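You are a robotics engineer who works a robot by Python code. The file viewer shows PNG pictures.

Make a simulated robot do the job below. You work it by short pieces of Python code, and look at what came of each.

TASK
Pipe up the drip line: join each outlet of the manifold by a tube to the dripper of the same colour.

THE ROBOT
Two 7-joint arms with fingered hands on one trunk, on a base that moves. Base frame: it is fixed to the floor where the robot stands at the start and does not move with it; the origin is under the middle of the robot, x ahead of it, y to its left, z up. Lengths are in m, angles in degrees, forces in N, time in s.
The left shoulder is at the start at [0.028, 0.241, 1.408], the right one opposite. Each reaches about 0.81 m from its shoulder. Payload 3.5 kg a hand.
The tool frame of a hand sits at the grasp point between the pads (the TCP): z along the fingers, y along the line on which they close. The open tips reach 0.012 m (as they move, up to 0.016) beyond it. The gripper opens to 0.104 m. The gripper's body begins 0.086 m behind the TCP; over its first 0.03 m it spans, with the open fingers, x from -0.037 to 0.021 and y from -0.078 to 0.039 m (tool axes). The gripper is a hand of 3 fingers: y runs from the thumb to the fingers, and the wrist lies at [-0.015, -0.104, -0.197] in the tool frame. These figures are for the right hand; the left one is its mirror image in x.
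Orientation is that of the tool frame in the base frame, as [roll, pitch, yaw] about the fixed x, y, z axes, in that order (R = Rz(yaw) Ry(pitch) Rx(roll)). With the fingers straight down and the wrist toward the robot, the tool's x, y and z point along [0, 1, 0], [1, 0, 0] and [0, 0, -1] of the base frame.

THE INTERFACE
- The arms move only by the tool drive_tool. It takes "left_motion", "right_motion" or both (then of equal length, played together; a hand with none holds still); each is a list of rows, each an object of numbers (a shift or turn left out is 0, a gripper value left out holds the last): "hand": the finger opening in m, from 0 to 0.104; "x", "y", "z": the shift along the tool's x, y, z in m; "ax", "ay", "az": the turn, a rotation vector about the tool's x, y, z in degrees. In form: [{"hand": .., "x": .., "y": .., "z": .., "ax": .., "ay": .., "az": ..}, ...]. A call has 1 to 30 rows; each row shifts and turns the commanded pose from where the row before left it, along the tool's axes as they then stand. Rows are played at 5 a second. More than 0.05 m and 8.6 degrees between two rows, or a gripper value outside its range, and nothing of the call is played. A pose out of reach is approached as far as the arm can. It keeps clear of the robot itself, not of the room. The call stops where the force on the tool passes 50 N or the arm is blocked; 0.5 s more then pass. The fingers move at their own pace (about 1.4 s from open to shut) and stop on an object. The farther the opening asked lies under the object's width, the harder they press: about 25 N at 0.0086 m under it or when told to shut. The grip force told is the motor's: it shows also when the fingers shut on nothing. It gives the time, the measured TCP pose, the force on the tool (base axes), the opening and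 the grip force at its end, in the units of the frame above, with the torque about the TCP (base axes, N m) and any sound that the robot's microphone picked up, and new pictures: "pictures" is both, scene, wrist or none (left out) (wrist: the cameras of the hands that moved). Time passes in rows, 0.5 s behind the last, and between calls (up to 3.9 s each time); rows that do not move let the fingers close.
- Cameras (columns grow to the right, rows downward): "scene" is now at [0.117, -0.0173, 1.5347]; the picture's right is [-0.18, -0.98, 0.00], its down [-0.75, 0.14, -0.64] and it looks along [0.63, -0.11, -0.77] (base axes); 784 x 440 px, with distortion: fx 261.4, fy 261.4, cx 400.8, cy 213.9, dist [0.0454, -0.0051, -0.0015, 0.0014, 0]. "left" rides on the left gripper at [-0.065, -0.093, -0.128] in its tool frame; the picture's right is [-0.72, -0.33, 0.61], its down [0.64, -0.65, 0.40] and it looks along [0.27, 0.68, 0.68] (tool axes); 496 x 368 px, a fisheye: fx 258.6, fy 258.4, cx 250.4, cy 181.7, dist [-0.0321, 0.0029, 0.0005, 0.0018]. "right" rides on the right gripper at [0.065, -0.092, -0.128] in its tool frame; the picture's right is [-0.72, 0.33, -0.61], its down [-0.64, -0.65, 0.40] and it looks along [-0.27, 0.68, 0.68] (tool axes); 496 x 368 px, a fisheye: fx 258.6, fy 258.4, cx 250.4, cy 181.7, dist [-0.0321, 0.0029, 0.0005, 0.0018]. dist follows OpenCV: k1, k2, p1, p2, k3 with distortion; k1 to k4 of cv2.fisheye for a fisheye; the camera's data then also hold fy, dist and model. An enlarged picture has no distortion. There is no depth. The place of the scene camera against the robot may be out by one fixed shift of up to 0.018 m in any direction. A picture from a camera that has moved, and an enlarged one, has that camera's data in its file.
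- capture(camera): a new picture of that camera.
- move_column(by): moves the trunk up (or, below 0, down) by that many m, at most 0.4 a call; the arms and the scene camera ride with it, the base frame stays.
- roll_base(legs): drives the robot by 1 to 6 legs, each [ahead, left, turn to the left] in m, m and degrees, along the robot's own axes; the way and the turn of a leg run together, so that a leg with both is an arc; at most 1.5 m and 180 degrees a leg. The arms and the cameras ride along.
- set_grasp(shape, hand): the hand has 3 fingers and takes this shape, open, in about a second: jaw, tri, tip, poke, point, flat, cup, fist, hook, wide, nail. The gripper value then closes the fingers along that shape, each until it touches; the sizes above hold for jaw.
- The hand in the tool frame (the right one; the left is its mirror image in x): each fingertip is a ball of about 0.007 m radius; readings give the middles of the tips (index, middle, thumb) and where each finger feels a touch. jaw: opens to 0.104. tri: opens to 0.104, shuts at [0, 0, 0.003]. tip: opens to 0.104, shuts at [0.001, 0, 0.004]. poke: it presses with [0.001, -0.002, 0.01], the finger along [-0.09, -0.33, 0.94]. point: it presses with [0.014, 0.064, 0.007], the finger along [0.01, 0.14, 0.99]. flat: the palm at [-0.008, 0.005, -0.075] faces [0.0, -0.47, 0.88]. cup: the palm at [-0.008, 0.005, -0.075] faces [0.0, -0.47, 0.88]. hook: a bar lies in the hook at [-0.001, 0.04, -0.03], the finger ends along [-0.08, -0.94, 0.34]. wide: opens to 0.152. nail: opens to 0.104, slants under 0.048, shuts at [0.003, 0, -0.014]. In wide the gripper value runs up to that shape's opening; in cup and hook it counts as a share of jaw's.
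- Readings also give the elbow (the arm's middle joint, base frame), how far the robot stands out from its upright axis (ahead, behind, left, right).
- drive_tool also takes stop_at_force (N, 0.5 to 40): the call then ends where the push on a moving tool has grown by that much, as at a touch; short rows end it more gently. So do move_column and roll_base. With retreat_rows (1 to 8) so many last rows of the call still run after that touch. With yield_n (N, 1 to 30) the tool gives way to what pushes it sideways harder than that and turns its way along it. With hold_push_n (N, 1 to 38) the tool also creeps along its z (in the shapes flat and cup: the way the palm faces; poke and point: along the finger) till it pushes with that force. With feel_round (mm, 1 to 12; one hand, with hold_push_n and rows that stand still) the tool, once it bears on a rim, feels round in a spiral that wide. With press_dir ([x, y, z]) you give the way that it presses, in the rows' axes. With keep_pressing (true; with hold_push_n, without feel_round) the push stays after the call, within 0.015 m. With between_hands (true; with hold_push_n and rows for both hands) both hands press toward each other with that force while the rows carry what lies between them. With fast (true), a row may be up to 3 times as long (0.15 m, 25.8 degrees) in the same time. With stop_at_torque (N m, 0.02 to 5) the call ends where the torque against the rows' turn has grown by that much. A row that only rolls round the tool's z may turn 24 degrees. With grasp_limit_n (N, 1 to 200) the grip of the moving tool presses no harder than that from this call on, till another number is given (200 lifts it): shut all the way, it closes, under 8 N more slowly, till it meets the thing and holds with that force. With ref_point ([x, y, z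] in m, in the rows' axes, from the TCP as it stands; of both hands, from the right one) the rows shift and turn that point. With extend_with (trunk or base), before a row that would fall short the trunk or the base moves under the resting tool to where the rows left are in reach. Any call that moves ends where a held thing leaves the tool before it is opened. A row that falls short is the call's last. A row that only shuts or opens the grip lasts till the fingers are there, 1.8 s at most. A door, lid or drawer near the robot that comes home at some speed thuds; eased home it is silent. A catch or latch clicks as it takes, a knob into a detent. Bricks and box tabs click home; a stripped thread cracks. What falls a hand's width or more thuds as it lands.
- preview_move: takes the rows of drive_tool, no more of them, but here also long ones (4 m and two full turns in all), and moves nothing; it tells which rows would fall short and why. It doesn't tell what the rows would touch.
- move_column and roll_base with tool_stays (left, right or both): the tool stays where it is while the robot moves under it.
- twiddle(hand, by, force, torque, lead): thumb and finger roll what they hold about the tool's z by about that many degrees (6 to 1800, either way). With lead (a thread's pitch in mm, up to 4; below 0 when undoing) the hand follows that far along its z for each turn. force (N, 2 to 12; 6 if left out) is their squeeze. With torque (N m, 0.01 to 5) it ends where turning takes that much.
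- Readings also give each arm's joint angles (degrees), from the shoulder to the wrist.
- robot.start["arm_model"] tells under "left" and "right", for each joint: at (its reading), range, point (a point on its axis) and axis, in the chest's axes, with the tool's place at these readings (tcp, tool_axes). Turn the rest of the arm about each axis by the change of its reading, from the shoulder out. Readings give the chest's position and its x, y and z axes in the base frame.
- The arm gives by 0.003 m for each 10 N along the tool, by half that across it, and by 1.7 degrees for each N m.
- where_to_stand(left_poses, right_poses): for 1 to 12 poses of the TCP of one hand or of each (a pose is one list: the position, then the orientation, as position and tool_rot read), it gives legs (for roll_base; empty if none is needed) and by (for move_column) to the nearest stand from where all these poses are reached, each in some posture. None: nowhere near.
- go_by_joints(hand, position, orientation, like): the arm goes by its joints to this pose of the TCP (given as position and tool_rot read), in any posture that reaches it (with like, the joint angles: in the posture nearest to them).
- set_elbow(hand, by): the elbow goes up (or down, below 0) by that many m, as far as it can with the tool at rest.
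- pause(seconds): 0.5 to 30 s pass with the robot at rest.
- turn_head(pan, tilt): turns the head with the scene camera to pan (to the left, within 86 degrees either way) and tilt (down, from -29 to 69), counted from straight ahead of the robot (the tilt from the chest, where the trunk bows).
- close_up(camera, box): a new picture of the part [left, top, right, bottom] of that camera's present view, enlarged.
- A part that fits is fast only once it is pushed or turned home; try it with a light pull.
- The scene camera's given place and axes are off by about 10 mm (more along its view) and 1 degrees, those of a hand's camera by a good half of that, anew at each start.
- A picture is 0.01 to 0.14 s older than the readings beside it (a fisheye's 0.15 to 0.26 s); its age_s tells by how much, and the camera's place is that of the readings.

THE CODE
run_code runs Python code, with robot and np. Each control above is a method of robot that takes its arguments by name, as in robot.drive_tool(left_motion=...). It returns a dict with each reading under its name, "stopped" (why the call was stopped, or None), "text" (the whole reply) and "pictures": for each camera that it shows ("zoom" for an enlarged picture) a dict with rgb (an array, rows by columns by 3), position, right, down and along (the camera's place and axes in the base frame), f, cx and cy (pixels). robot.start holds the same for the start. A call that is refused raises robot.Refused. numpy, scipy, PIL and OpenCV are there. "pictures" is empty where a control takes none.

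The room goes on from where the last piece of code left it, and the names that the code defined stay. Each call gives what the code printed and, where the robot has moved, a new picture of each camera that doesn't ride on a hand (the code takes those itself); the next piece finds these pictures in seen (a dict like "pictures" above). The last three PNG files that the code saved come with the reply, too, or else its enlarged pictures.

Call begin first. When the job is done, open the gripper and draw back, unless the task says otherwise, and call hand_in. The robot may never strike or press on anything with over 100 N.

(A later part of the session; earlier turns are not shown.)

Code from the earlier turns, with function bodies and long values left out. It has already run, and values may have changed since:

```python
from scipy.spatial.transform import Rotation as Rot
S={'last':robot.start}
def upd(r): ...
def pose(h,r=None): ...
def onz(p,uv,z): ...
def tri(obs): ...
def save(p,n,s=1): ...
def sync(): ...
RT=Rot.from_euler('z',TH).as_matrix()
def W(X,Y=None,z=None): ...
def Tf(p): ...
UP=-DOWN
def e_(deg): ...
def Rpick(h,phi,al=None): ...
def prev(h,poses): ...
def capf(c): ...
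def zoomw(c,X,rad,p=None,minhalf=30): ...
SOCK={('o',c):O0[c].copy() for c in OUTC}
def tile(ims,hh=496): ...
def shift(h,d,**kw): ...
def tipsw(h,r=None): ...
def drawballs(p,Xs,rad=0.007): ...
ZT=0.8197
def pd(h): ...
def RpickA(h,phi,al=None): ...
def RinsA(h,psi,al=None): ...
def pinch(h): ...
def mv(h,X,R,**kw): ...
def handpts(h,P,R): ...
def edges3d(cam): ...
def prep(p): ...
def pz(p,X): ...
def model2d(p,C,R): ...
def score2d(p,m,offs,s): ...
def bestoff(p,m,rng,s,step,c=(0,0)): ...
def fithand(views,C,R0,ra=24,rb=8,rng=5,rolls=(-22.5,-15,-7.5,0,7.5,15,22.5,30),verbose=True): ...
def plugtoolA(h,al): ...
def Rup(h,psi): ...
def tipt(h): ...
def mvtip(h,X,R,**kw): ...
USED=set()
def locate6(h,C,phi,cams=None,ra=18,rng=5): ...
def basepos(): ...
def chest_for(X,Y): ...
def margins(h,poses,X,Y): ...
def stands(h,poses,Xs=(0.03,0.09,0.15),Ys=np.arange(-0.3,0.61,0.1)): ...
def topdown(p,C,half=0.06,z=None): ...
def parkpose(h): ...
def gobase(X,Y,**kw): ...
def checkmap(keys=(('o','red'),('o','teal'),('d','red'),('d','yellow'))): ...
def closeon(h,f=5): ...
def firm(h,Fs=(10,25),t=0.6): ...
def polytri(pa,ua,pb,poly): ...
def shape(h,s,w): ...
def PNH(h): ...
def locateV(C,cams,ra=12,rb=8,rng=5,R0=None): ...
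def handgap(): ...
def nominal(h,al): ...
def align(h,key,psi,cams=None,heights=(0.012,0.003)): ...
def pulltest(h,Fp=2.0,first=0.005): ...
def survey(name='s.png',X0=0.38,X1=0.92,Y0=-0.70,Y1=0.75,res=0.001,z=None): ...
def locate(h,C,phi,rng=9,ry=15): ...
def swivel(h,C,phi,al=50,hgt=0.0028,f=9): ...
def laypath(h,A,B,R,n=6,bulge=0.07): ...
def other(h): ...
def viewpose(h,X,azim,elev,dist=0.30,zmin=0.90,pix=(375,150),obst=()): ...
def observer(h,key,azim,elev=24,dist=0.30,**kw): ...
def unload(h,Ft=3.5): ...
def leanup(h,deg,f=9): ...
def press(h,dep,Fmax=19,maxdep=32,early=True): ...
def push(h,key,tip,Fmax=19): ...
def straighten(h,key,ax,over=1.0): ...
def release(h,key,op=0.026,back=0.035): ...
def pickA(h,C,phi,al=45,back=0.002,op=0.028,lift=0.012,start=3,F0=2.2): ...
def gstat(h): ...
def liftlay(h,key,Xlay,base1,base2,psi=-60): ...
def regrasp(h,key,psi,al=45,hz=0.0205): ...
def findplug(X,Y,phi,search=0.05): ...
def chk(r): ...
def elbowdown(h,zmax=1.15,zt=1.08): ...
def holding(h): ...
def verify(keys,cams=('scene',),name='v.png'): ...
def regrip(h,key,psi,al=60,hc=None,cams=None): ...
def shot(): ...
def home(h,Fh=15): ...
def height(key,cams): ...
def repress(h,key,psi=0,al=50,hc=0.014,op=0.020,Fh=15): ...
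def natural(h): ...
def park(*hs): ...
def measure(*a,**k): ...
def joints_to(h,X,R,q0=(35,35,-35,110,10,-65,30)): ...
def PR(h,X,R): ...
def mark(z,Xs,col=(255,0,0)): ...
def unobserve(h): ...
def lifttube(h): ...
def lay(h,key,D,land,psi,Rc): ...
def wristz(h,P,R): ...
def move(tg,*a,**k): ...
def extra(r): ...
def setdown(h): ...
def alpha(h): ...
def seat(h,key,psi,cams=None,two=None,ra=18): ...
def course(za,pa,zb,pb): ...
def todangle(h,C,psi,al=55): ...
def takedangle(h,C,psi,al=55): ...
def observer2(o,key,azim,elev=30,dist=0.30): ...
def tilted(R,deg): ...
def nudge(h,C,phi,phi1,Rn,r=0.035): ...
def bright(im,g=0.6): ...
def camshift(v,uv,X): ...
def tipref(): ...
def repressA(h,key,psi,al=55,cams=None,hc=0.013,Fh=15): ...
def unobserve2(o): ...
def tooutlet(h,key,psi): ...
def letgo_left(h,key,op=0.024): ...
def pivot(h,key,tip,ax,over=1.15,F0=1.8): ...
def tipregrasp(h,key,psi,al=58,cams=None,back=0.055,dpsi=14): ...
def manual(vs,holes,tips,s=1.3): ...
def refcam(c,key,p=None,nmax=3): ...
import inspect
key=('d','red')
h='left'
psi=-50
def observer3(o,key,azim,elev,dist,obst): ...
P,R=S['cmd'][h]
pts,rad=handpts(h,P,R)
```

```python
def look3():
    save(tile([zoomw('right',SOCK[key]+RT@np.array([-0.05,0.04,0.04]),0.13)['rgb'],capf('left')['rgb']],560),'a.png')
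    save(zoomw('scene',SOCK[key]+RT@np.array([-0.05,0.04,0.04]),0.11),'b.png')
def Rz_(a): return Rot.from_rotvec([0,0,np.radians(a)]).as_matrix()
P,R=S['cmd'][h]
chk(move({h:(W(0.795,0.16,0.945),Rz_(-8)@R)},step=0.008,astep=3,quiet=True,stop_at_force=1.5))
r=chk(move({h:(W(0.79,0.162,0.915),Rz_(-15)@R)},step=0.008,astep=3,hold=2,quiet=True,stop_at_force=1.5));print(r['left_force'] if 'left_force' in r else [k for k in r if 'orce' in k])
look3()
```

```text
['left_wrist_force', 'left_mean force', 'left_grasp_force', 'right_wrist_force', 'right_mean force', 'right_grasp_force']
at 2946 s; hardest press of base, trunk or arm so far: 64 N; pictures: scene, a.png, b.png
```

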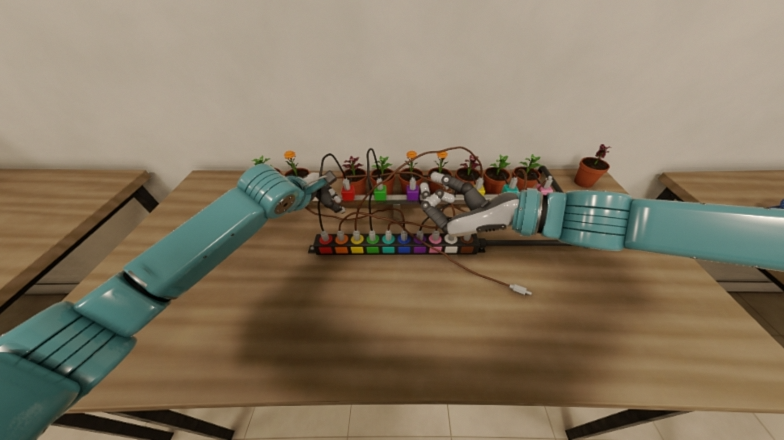

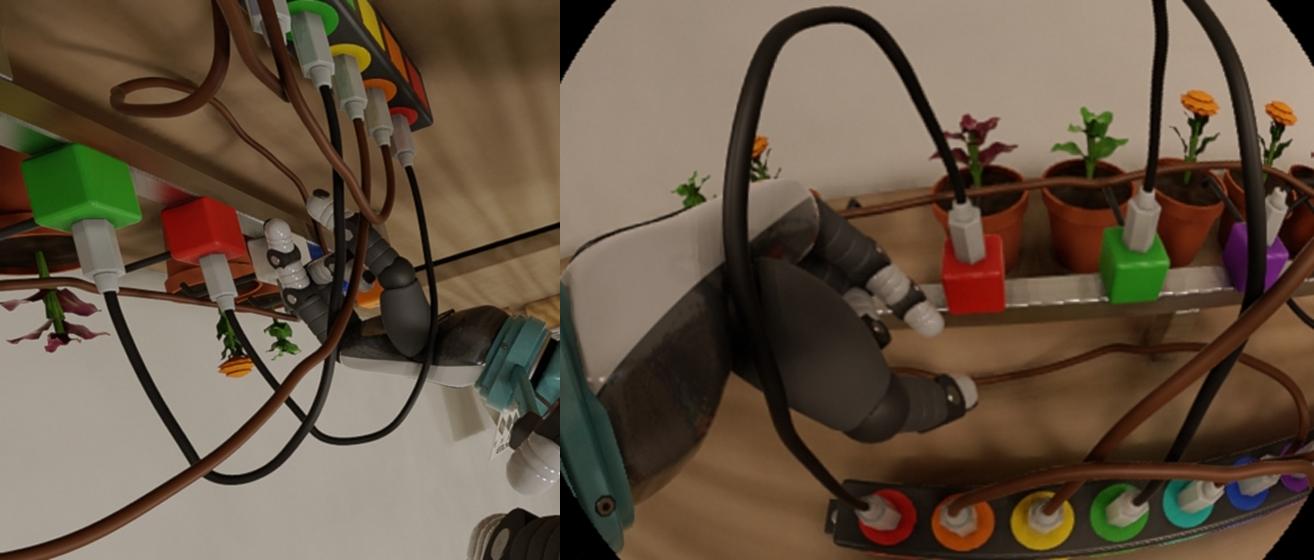

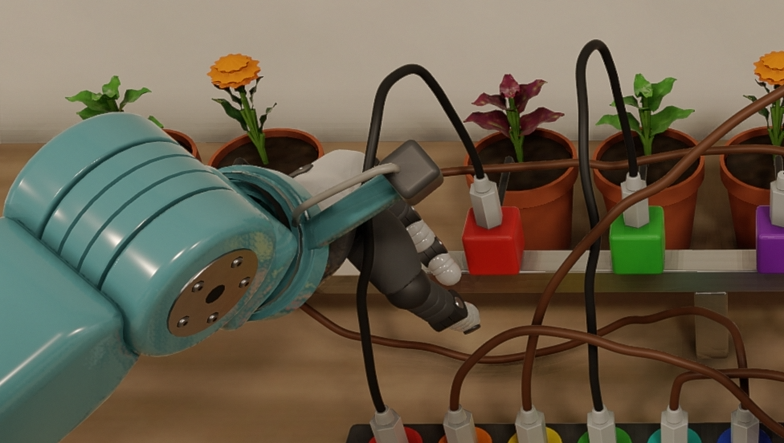

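```python
r=chk(move({h:(W(0.79,0.20,0.917),Rz_(-20)@R)},step=0.008,astep=3,hold=2,quiet=True,stop_at_force=1.5));print(r['left_mean force'])
look3()
```

```text
[-0.09, 0.06, 0.33]
at 2948 s; hardest press of base, trunk or arm so far: 64 N; pictures: scene, a.png, b.png
```

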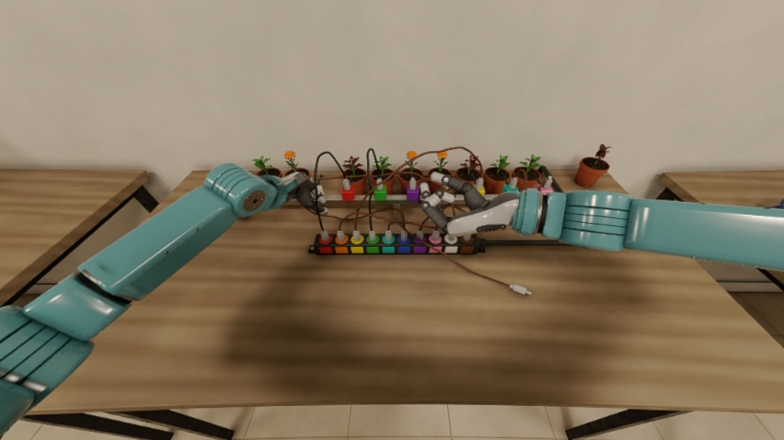

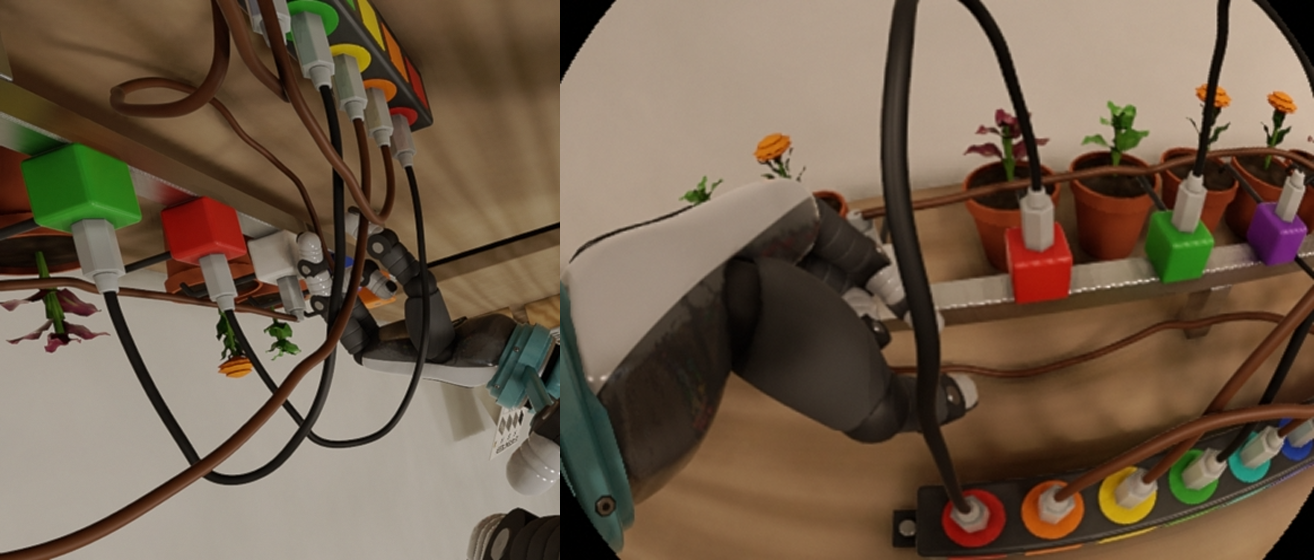

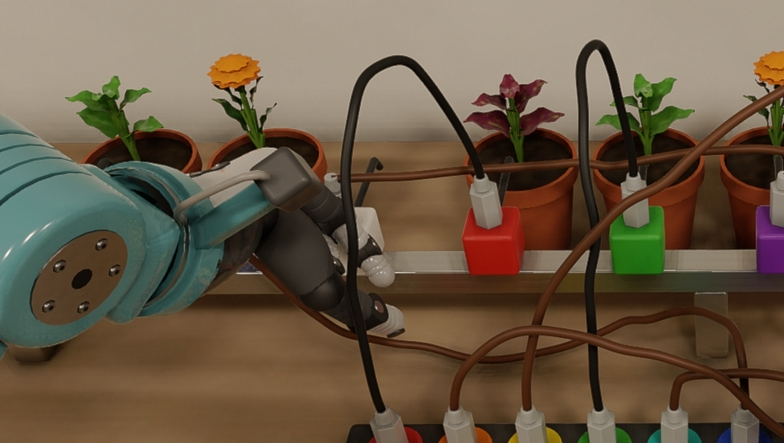

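```python
chk(move({h:(W(0.785,0.235,0.95),Rz_(-20)@R)},step=0.008,astep=3,quiet=True,stop_at_force=1.5))
chk(move({h:(W(0.76,0.29,1.02),Rz_(-15)@R)},step=0.012,astep=3,quiet=True,stop_at_force=2))
chk(move({h:(W(0.66,0.36,1.08),R)},step=0.02,astep=4,hold=2,quiet=True,stop_at_force=3))
verify([('d','red'),('d','green'),('d','white'),('d','blue'),('o','red')],['scene'])
print(height(key,['scene','right']))
```

```text
('d', 'red') centre height 11; ('d', 'green') centre height 12; ('d', 'white') centre height 12; ('d', 'blue') centre height 12; ('o', 'red') centre height 12; 
('d', 'red') centre height [('scene', 12.4, True), ('right', 13.1, True)]
[('scene', 12.4, True), ('right', 13.1, True)]
at 2961 s; hardest press of base, trunk or arm so far: 64 N; pictures: scene, v.png
```

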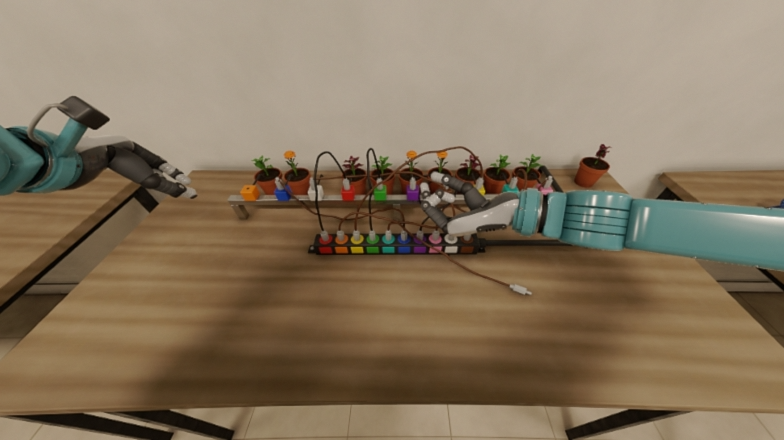

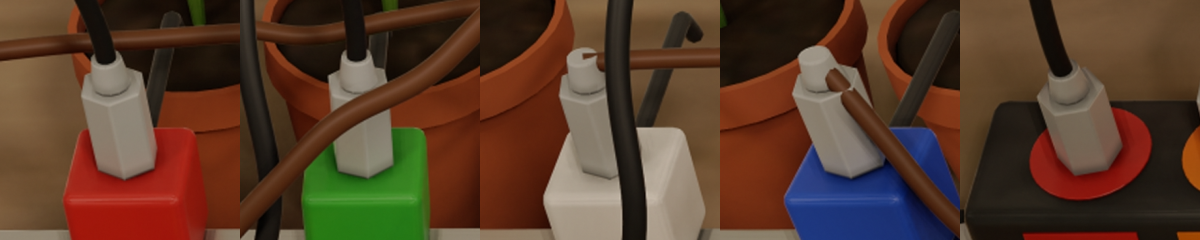

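```python
unobserve2('right')
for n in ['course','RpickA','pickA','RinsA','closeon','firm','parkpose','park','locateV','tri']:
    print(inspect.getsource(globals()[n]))
save(zoomw('scene',W(0.70,-0.03,0.86),0.17),'a.png')
```

```text
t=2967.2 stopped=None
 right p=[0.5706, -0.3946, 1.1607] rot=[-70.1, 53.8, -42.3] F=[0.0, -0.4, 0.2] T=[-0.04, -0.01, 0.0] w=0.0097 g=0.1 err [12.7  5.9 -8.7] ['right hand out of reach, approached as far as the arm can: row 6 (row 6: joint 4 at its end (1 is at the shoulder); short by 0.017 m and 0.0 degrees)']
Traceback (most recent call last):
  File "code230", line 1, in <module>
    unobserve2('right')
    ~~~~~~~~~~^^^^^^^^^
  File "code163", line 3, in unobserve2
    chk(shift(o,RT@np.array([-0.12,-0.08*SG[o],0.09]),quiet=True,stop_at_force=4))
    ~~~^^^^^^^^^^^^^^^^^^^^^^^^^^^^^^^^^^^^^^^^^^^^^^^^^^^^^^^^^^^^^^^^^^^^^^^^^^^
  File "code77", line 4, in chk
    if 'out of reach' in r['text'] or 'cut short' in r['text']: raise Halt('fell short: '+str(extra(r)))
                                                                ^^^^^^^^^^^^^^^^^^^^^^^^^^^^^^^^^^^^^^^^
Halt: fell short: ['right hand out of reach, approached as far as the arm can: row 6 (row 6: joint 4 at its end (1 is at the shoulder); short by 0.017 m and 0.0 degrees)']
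at 2967 s; hardest press of base, trunk or arm so far: 64 N; pictures: scene
```

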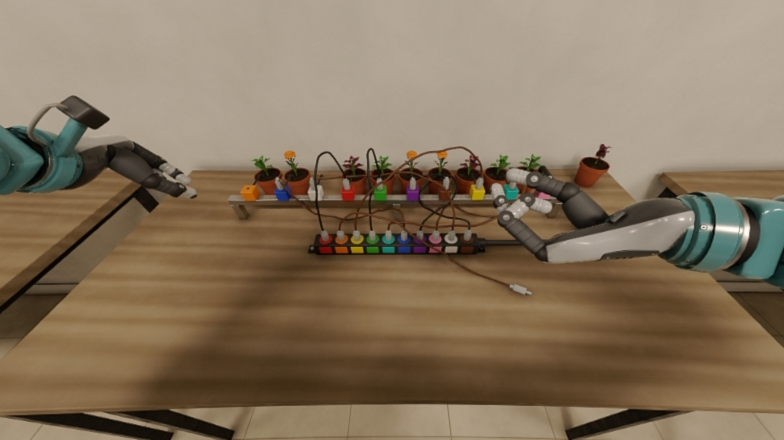

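```python
sync()
gobase(0.03,-0.05)
print(Tf(pose('right')[0]))
```

```text
base (array([ 0.0302, -0.0519]), -0.10000000000000053) None []
[ 0.4398 -0.1623  1.1598]
at 2969 s; hardest press of base, trunk or arm so far: 64 N; pictures: scene
```

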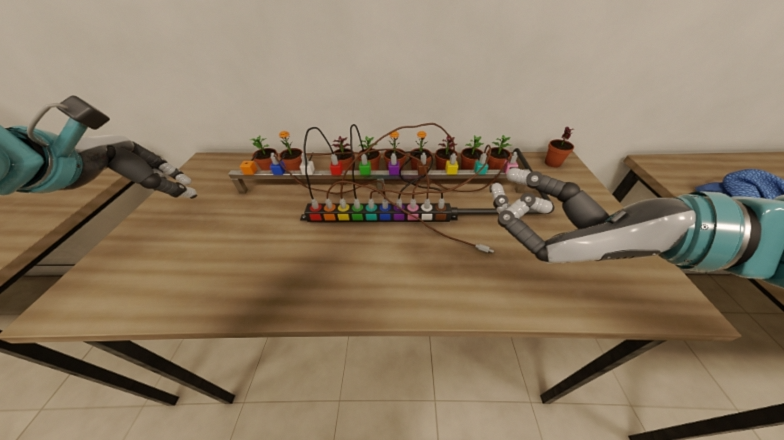

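```python
import types
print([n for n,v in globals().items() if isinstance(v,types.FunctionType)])
joints_to('right',W(0.50,-0.30,1.10),parkpose('right')[1],q0=[0,65,30,125,70,-78,55])
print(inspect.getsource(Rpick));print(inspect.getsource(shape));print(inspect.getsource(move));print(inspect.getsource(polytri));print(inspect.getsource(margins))
```

```text
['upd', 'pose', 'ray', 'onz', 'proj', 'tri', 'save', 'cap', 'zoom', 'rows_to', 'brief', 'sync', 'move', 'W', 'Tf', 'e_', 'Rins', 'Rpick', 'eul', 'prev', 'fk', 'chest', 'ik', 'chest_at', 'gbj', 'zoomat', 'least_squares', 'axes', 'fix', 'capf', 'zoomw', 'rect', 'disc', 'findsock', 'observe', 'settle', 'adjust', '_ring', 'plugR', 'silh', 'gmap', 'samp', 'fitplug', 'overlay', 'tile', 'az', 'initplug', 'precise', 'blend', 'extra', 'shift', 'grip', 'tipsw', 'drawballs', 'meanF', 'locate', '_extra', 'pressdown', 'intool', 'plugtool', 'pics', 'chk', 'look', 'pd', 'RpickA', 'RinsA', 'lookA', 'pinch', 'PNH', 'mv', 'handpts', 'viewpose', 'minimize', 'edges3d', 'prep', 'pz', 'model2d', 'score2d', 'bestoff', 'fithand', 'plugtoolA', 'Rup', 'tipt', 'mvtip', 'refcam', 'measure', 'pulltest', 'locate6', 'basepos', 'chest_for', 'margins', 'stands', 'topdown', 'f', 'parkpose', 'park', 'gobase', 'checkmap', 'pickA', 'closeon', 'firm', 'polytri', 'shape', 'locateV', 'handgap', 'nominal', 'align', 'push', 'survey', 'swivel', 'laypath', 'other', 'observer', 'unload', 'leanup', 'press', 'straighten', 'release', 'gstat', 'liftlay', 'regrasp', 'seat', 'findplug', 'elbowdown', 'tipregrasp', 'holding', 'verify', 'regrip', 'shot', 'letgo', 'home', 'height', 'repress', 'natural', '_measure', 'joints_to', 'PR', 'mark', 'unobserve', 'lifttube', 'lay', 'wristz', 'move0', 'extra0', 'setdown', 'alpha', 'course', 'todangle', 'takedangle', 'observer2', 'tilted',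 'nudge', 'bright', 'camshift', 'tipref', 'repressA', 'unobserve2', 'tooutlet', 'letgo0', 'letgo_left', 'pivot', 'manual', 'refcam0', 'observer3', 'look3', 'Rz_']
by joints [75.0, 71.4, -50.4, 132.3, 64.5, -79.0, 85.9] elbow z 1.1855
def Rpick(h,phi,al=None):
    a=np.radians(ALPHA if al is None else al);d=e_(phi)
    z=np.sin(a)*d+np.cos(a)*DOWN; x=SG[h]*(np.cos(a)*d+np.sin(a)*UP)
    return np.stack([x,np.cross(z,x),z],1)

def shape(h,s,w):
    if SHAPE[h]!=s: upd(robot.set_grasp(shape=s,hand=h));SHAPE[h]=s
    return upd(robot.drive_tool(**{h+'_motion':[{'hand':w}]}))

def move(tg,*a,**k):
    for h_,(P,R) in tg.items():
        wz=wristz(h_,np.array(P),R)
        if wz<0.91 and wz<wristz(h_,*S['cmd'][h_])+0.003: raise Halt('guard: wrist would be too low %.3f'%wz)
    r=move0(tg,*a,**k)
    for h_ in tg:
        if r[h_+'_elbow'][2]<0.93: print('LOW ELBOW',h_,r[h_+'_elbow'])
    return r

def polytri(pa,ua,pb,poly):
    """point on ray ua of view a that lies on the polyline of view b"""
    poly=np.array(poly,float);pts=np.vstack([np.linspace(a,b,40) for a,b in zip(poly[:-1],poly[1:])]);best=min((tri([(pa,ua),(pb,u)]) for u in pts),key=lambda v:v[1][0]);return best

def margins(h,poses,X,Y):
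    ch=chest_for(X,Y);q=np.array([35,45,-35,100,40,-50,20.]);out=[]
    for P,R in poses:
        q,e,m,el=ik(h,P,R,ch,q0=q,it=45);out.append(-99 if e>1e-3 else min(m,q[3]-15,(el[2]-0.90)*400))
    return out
at 2972 s; hardest press of base, trunk or arm so far: 64 N; pictures: scene
```

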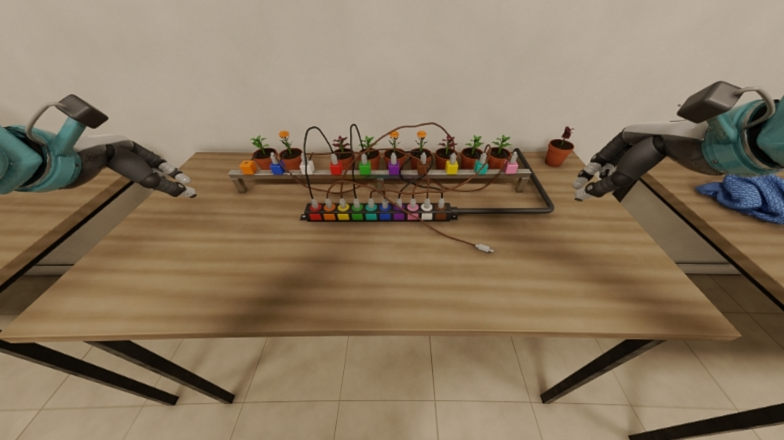

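```python
h='right'
def PRp(h,X,R): return (np.array(X)-R@PNH(h),R)
ps=[PRp(h,W(0.665,-0.12,0.84),RpickA(h,-124,-12)),PRp(h,W(0.62,-0.10,1.0),RpickA(h,-110,0)),PRp(h,W(0.58,-0.05,1.06),RpickA(h,-80,15))]
for X in (0.0,0.05,0.1,0.15):
    print(X,[(Y,np.round(margins(h,ps,X,Y)).astype(int).tolist()) for Y in (-0.3,-0.2,-0.1,0.0,0.1)])
z=zoomw('scene',W(0.68,-0.05,0.86),0.15);save(z,'a.png')
```

```text
0.0 [(-0.3, [-99, -99, -99]), (-0.2, [-99, -99, -99]), (-0.1, [13, 18, 18]), (0.0, [28, 16, 22]), (0.1, [40, 20, 24])]
0.05 [(-0.3, [-99, -99, -99]), (-0.2, [0, 6, 0]), (-0.1, [19, 9, 19]), (0.0, [32, 8, 19]), (0.1, [35, 14, 21])]
0.1 [(-0.3, [-99, -99, -99]), (-0.2, [6, 6, 3]), (-0.1, [21, -99, 16]), (0.0, [24, 0, 17]), (0.1, [27, 8, 18])]
0.15 [(-0.3, [-99, -99, -99]), (-0.2, [8, -99, 3]), (-0.1, [19, -99, -99]), (0.0, [15, -99, 17]), (0.1, [22, 6, 10])]
at 2972 s; hardest press of base, trunk or arm so far: 64 N; pictures: a.png
```

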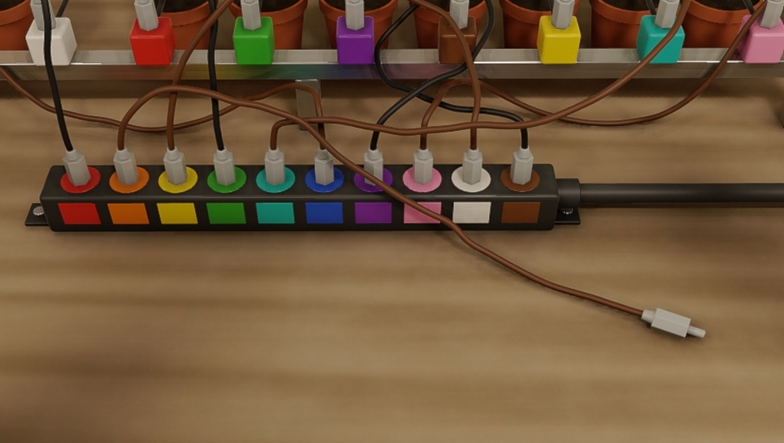

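```python
gobase(0.01,0.10)
shape('right','tip',0.024)
Rg=RpickA('right',-120,-12)
joints_to('right',W(0.62,-0.15,1.0),Rg,q0=[35,45,-35,100,40,-50,20.])
mv('right',W(0.645,-0.135,0.90),Rg,step=0.015,hold=3,stop_at_force=3);gstat('right')
za=zoomw('scene',W(0.655,-0.14,0.84),0.085);zb=zoomw('right',W(0.655,-0.14,0.84),0.13)
save(za,'a.png');save(zb,'b.png')
```

```text
base (array([0.0116, 0.1036]), 0.09999999999999964) None []
by joints [70.2, 42.0, -54.9, 97.1, 38.7, -87.1, 75.7] elbow z 1.1169
right grip 0.0232 0.0 None [62.7, 35.3, -58.4, 85.0, 29.6, -74.6, 76.8]
at 2981 s; hardest press of base, trunk or arm so far: 64 N; pictures: scene, a.png, b.png
```

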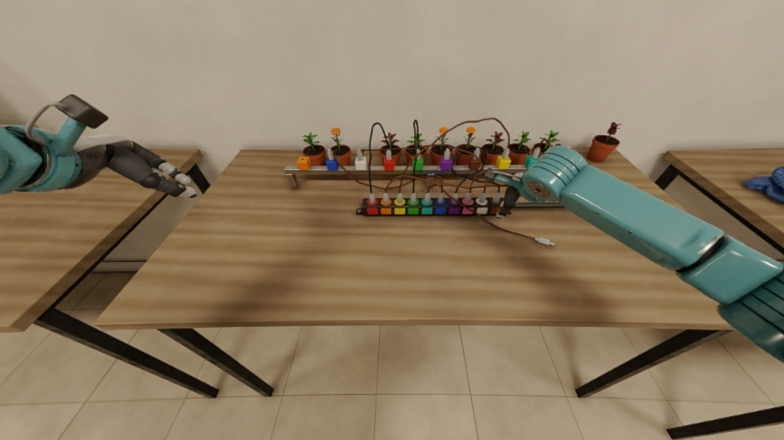

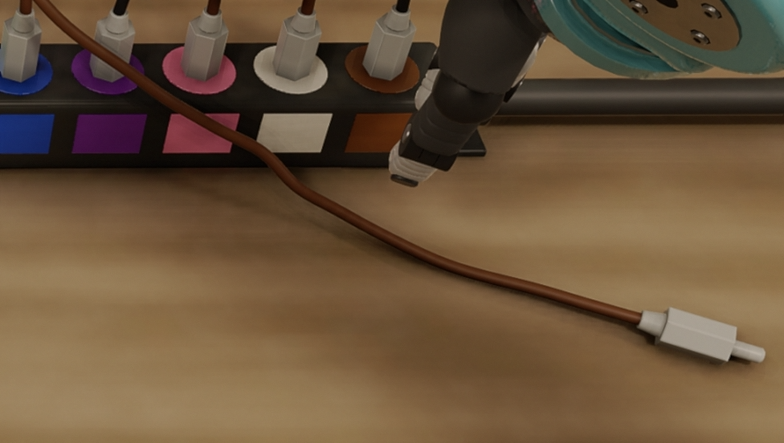

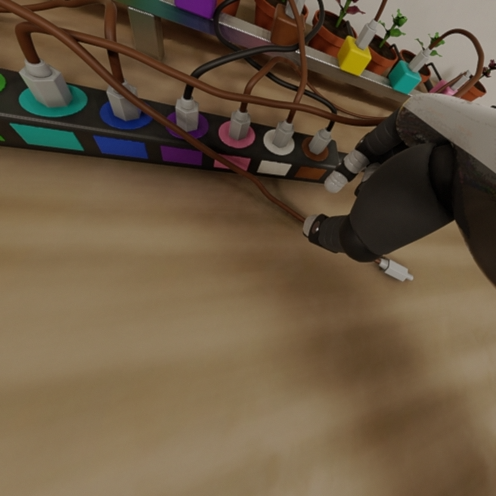

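```python
TP=course(za,[(150,86),(210,126),(262,153),(300,188),(335,208)],zb,[(110,80),(130,99),(170,127),(200,146),(230,164),(254,179),(274,199),(304,221)])
for u in [(400,243),(460,268),(540,291),(640,320),(700,335)]:
    print(u,Tf(onz(za,np.array(u,float),ZT+0.003)).round(3))
zb2=zoomw('right',W(0.675,-0.10,0.845),0.05);save(zb2,'b.png')
```

```text
[ 0.698 -0.045  0.876] s=0.000
[ 0.694 -0.071  0.857] s=0.033
[ 0.687 -0.093  0.849] s=0.057
[ 0.68  -0.109  0.835] s=0.079
[ 0.671 -0.122  0.833] s=0.095
(400, 243) [ 0.66  -0.148  0.823]
(460, 268) [ 0.647 -0.168  0.823]
(540, 291) [ 0.634 -0.196  0.823]
(640, 320) [ 0.618 -0.229  0.823]
(700, 335) [ 0.611 -0.249  0.823]
at 2981 s; hardest press of base, trunk or arm so far: 64 N; pictures: b.png
```

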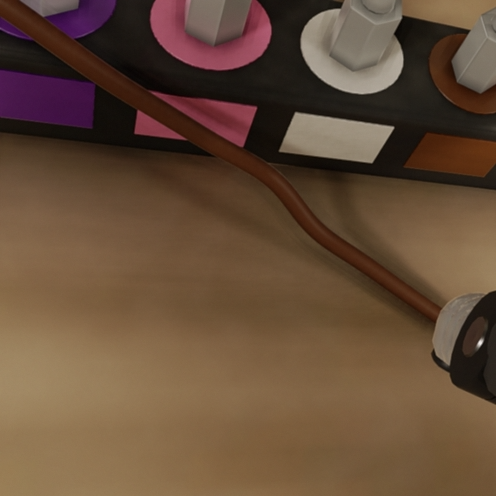

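```python
h='right';Rg=RpickA(h,-120,-12);Xp=W(0.668,-0.127,0.832)
upd(robot.drive_tool(right_motion=[{'hand':0.018}],grasp_limit_n=5))
mv(h,Xp+UP*0.02,Rg,step=0.01,hold=2,stop_at_force=2)
za=zoomw('scene',Xp,0.04);zb=zoomw('right',Xp,0.04)
print(Tf(tipsw(h)).round(3))
save(tile([drawballs(za,h) if False else za['rgb'],zb['rgb']],443),'a.png')
print(pz(prep(za),Xp),pz(prep(zb),Xp))
```

```text
[[ 0.682 -0.136  0.851]
 [ 0.656 -0.143  0.899]
 [ 0.654 -0.119  0.852]]
[395.0951 221.139 ] [261.292  219.4867]
at 2985 s; hardest press of base, trunk or arm so far: 64 N; pictures: scene, a.png
```

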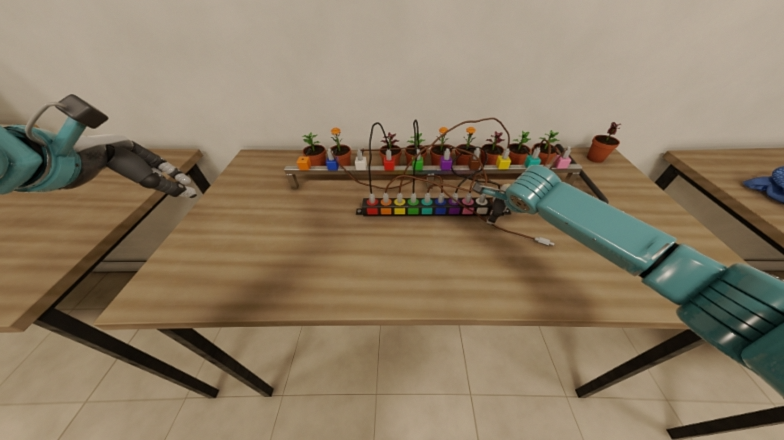

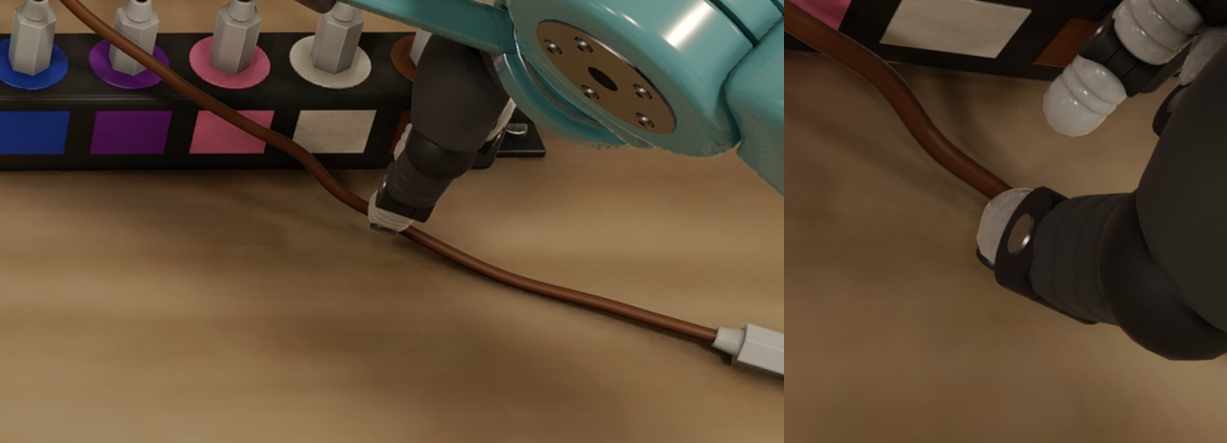

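```python
mv(h,Xp-UP*0.001,Rg,step=0.005,hold=2,stop_at_force=2)
za=zoomw('scene',Xp,0.03);zb=zoomw('right',Xp,0.035)
closeon(h,6);gstat(h)
zc=zoomw('right',Xp,0.035)
save(tile([za['rgb'][:,170:620],zb['rgb'],zc['rgb']],420),'a.png')
```

```text
closed 0.0003 5.9 [-0.05 -0.08  0.15] [[0.0011, 0.0049, 0.0048], [-0.009, -0.0038, -0.0498], [0.0, -0.0101, 0.0039]] None
right grip 0.0003 5.9 None [59.5, 28.2, -59.8, 69.6, 24.5, -62.9, 76.0]
at 2989 s; hardest press of base, trunk or arm so far: 64 N; pictures: scene, a.png
```

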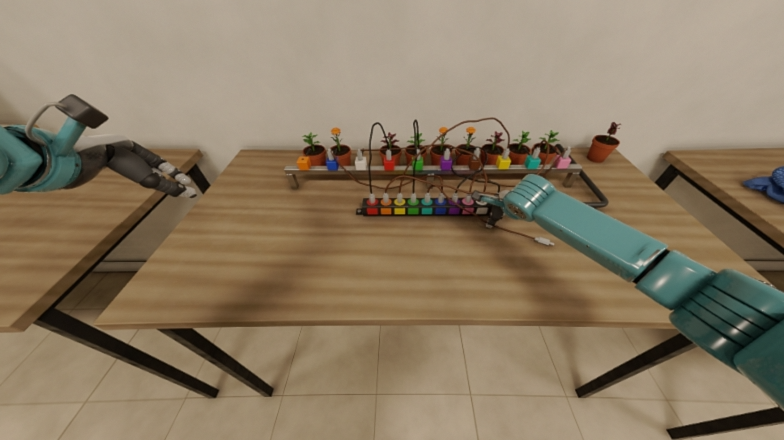

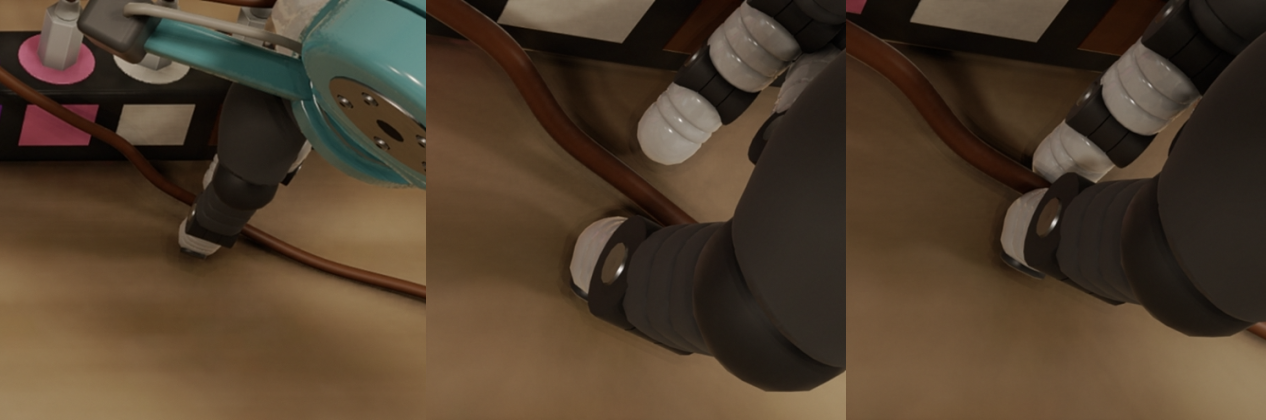

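```python
firm(h,(15,),t=0.4)
mv(h,Xp+UP*0.035+RT@np.array([-0.008,0,0]),Rg,step=0.008,hold=2,stop_at_force=2);gstat(h)
Xn=pinch(h);save(tile([zoomw('scene',Xn,0.08)['rgb'],zoomw('right',Xn,0.07)['rgb']],420),'a.png')
```

```text
firm 15 0.0003 14.9 None
right grip 0.0003 14.8 None [61.7, 31.1, -59.8, 76.5, 27.3, -68.8, 76.3]
at 2992 s; hardest press of base, trunk or arm so far: 64 N; pictures: scene, a.png
```

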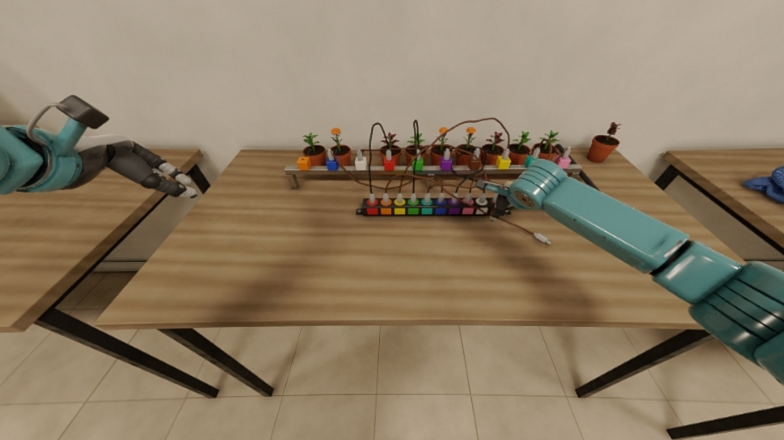

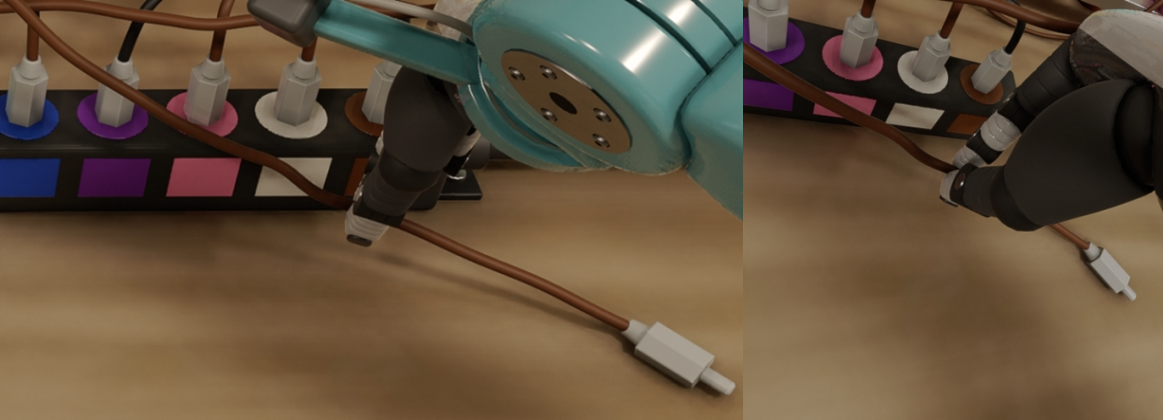

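```python
path=[((0.63,-0.085,0.96),-118,-5),((0.59,-0.03,1.04),-100,8),((0.56,0.04,1.09),-70,18),((0.56,0.11,1.11),-30,24),((0.57,0.18,1.12),10,28),((0.60,0.24,1.12),45,28)]
ps=[PRp(h,W(*x),RpickA(h,a,b)) for x,a,b in path]
for XY in [(0.01,0.10),(0.01,0.16),(0.05,0.16),(0.07,0.145),(0.0,0.22)]: print(XY,np.round(margins(h,ps,*XY)))
print([round(float(np.linalg.norm(W(*x)-SOCK[('o','orange')]-UP*0.033)),3) for x,a,b in path])
print(prev(h,ps)[:400])
for x,a,b in path[:2]: mv(h,W(*x),RpickA(h,a,b),step=0.015,astep=4,hold=1,stop_at_force=3)
gstat(h);save(zoomw('scene',W(0.64,0.0,0.96),0.2),'a.png')
```

```text
(0.01, 0.1) [ 20.  16.  26.  40.  31. -99.]
(0.01, 0.16) [ 24.  18.  26.  42.  41. -99.]
(0.05, 0.16) [19. 16. 24. 33. 45. 22.]
(0.07, 0.145) [16. 14. 23. 30. 44. 23.]
(0.0, 0.22) [30. 22. 28. 41. 44. 10.]
[0.268, 0.273, 0.283, 0.277, 0.277, 0.273]
right hand would fall short: row 6 (row 6: the arm is stretched; short by 0.01 m and 5.0 degrees; no clear posture reaches the last pose from here; it does with the base 0.1 m ahead and 0.0 to the left; it does with the tool turned by [19.0, -23.0, 0.0] degrees about the base axes; with extend_with the robot looks for a place from which the rows are in reach)
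right fingertips at the last pose, as 
right grip 0.0003 15.0 None [81.7, 22.6, -63.0, 94.3, 37.4, -104.4, 60.4]
at 3001 s; hardest press of base, trunk or arm so far: 64 N; pictures: scene, a.png
```

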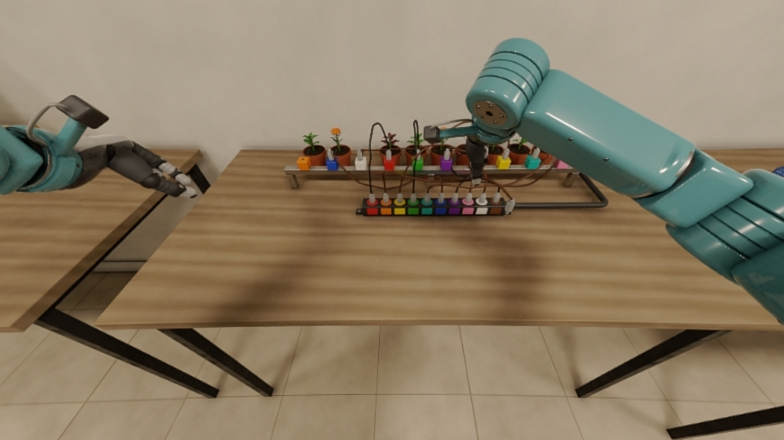

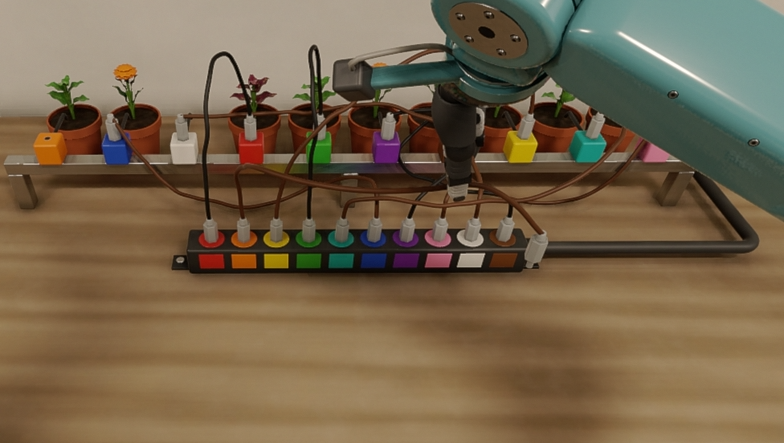

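```python
gobase(0.03,0.17,tool_stays='right')
for x,a,b in path[2:4]: mv(h,W(*x),RpickA(h,a,b),step=0.015,astep=4,hold=1,stop_at_force=3)
gstat(h);save(tile([zoomw('scene',W(0.62,0.1,1.0),0.17)['rgb'],capf('right')['rgb']],440),'a.png')
```

```text
base (array([0.0248, 0.1666]), 0.1999999999999993) None []
right grip 0.0003 14.7 None [88.2, 26.9, -61.5, 107.6, 58.9, -84.0, 5.5]
at 3012 s; hardest press of base, trunk or arm so far: 64 N; pictures: scene, a.png
```

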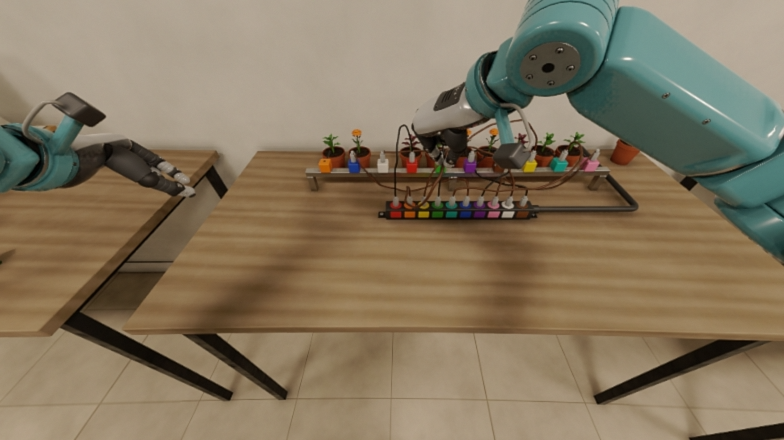

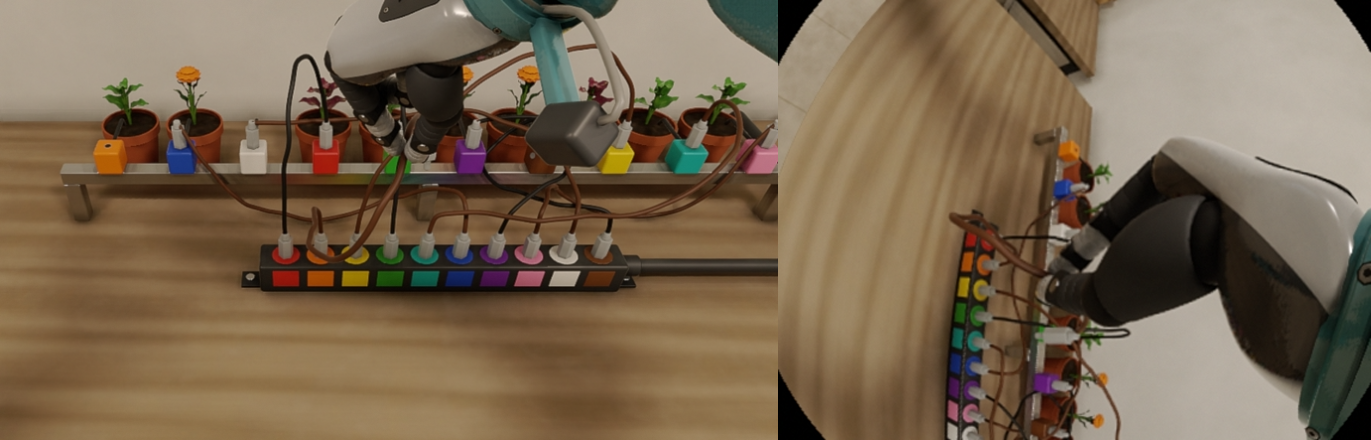

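```python
x,a,b=path[4];mv(h,W(*x),RpickA(h,a,b),step=0.015,astep=4,hold=1,stop_at_force=3)
gobase(0.08,0.17,tool_stays='right')
x,a,b=path[5];mv(h,W(*x),RpickA(h,a,b),step=0.015,astep=4,hold=4,stop_at_force=3)
gstat(h);za=zoomw('scene',W(0.64,0.27,1.03),0.12);zb=capf('left');zc=capf('right');save(za,'a.png');save(tile([zb['rgb'],zc['rgb']],368),'b.png')
```

```text
base (array([0.0804, 0.1675]), 0.09999999999999964) None []
right grip 0.0003 15.1 None [89.1, 6.0, -55.2, 68.3, 100.1, -85.0, -83.1]
at 3022 s; hardest press of base, trunk or arm so far: 64 N; pictures: scene, a.png, b.png
```

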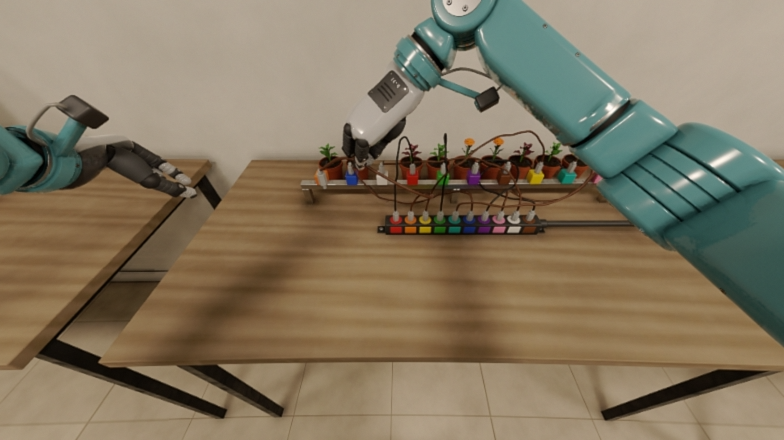

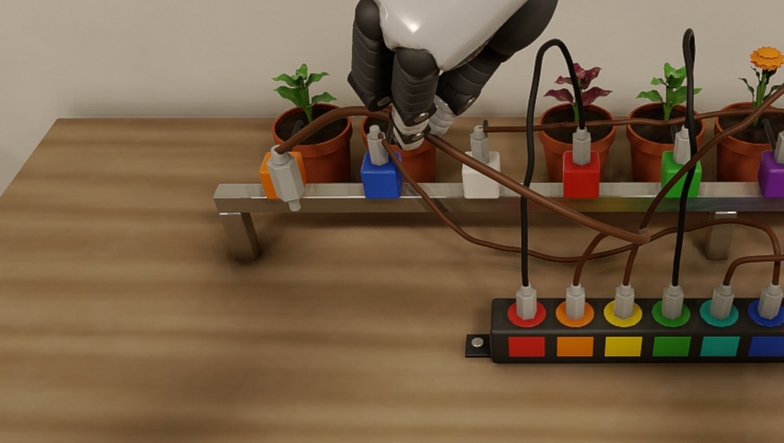

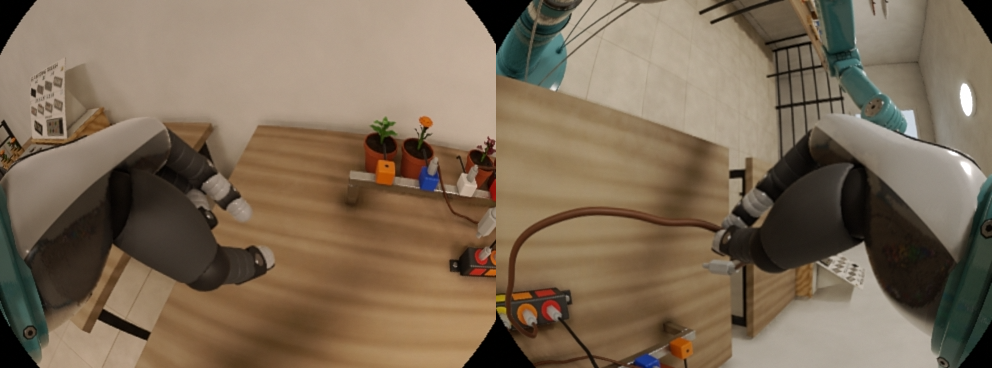

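```python
C,e=tri([(za,np.array([286,178.])),(zc,np.array([222,267.])),(zb,np.array([487,221.]))]);print(Tf(C),e)
C,Rp=locateV(C,['scene','right'],rng=7);save(tile(S['ovs'],330),'a.png')
b,_=basepos()
for psi in (-30,-45,-60,-75):
    ps=[PRp('left',C-e_(psi)*0.14+UP*0.03,RinsA('left',psi,55)),PRp('left',C,RinsA('left',psi,55))]
    print(psi,np.round(margins('left',ps,b[0],b[1])))
```

```text
[0.6518 0.3268 1.0514] [np.float64(0.000580444277083802), np.float64(0.0020724393300422432), np.float64(0.0015445007888424832)]
handfit [-1.  -0.5 44.1] scores [91. 59.] alts [(150, [-1.0, -1.0, -16.0]), (150, [-1.0, -1.0, -16.0]), (150, [-1.0, -1.0, -16.0])] ray miss mm [0.3 0.3]
plug [0.6504 0.3275 1.0538] tilt [ 1.  -0.5] vertex azimuth 45.9
-30 [-99.   4.]
-45 [ 2. 16.]
-60 [14. 27.]
-75 [31. 32.]
at 3022 s; hardest press of base, trunk or arm so far: 64 N; pictures: a.png
```

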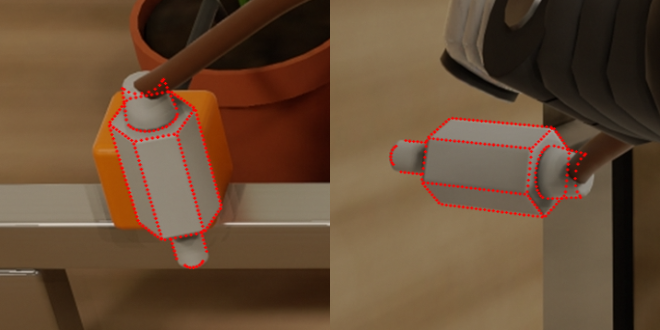

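```python
def gap(psi):
    P,R=PRp('left',C,RinsA('left',psi,55));a,ra_=handpts('left',P,R);b_,rb_=handpts('right',*S['cmd']['right'])
    D=np.linalg.norm(a[:,None]-b_[None],axis=2)-ra_[:,None]-rb_[None];return D.min().round(3),np.unravel_index(D.argmin(),D.shape)
for psi in (-60,-68,-74): print(psi,gap(psi))
if gap(-72)[0]>0.025:
    h='left';C,Rp=todangle('left',C,-72)
```

```text
-60 (np.float64(0.027), (np.int64(6), np.int64(3)))
-68 (np.float64(0.041), (np.int64(6), np.int64(3)))
-74 (np.float64(0.051), (np.int64(6), np.int64(3)))
handfit [ -1.1  -0.8 -14.8] scores [ 88. 101.] alts [(189, [-1.0, -1.0, -15.0]), (189, [-1.0, -1.0, 45.0]), (189, [-1.0, -1.0, -15.0])] ray miss mm [0.2 0.2]
plug [0.6498 0.3271 1.0541] tilt [ 1.1 -0.8] vertex azimuth 44.7
by joints [49.8, 68.9, -27.8, 116.7, 68.1, -64.8, 68.2] elbow z 1.1395
left grip 0.0289 0.1 None [57.5, 51.0, -36.8, 116.1, 52.1, -74.3, 77.5]
handfit [ -0.6   0.1 -15.6] scores [86. 45. 55.] alts [(186, [-0.0, 0.0, -15.0]), (185, [0.0, -0.0, -15.0]), (185, [-0.0, 0.0, 45.0])] ray miss mm [0.4 0.4 0.3]
plug [0.6491 0.3285 1.0541] tilt [0.6 0.1] vertex azimuth 45.6
handfit [ 0.2  0.4 43.8] scores [79. 37. 61.] alts [(178, [0.0, 0.0, -16.0]), (178, [0.0, 0.0, -16.0]), (162, [0.0, 0.0, -13.0])] ray miss mm [0.4 0.7 0.6]
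plug [0.6484 0.3283 1.0542] tilt [-0.2  0.4] vertex azimuth 46.2
at 3030 s; hardest press of base, trunk or arm so far: 64 N; pictures: scene, a.png, b.png
```

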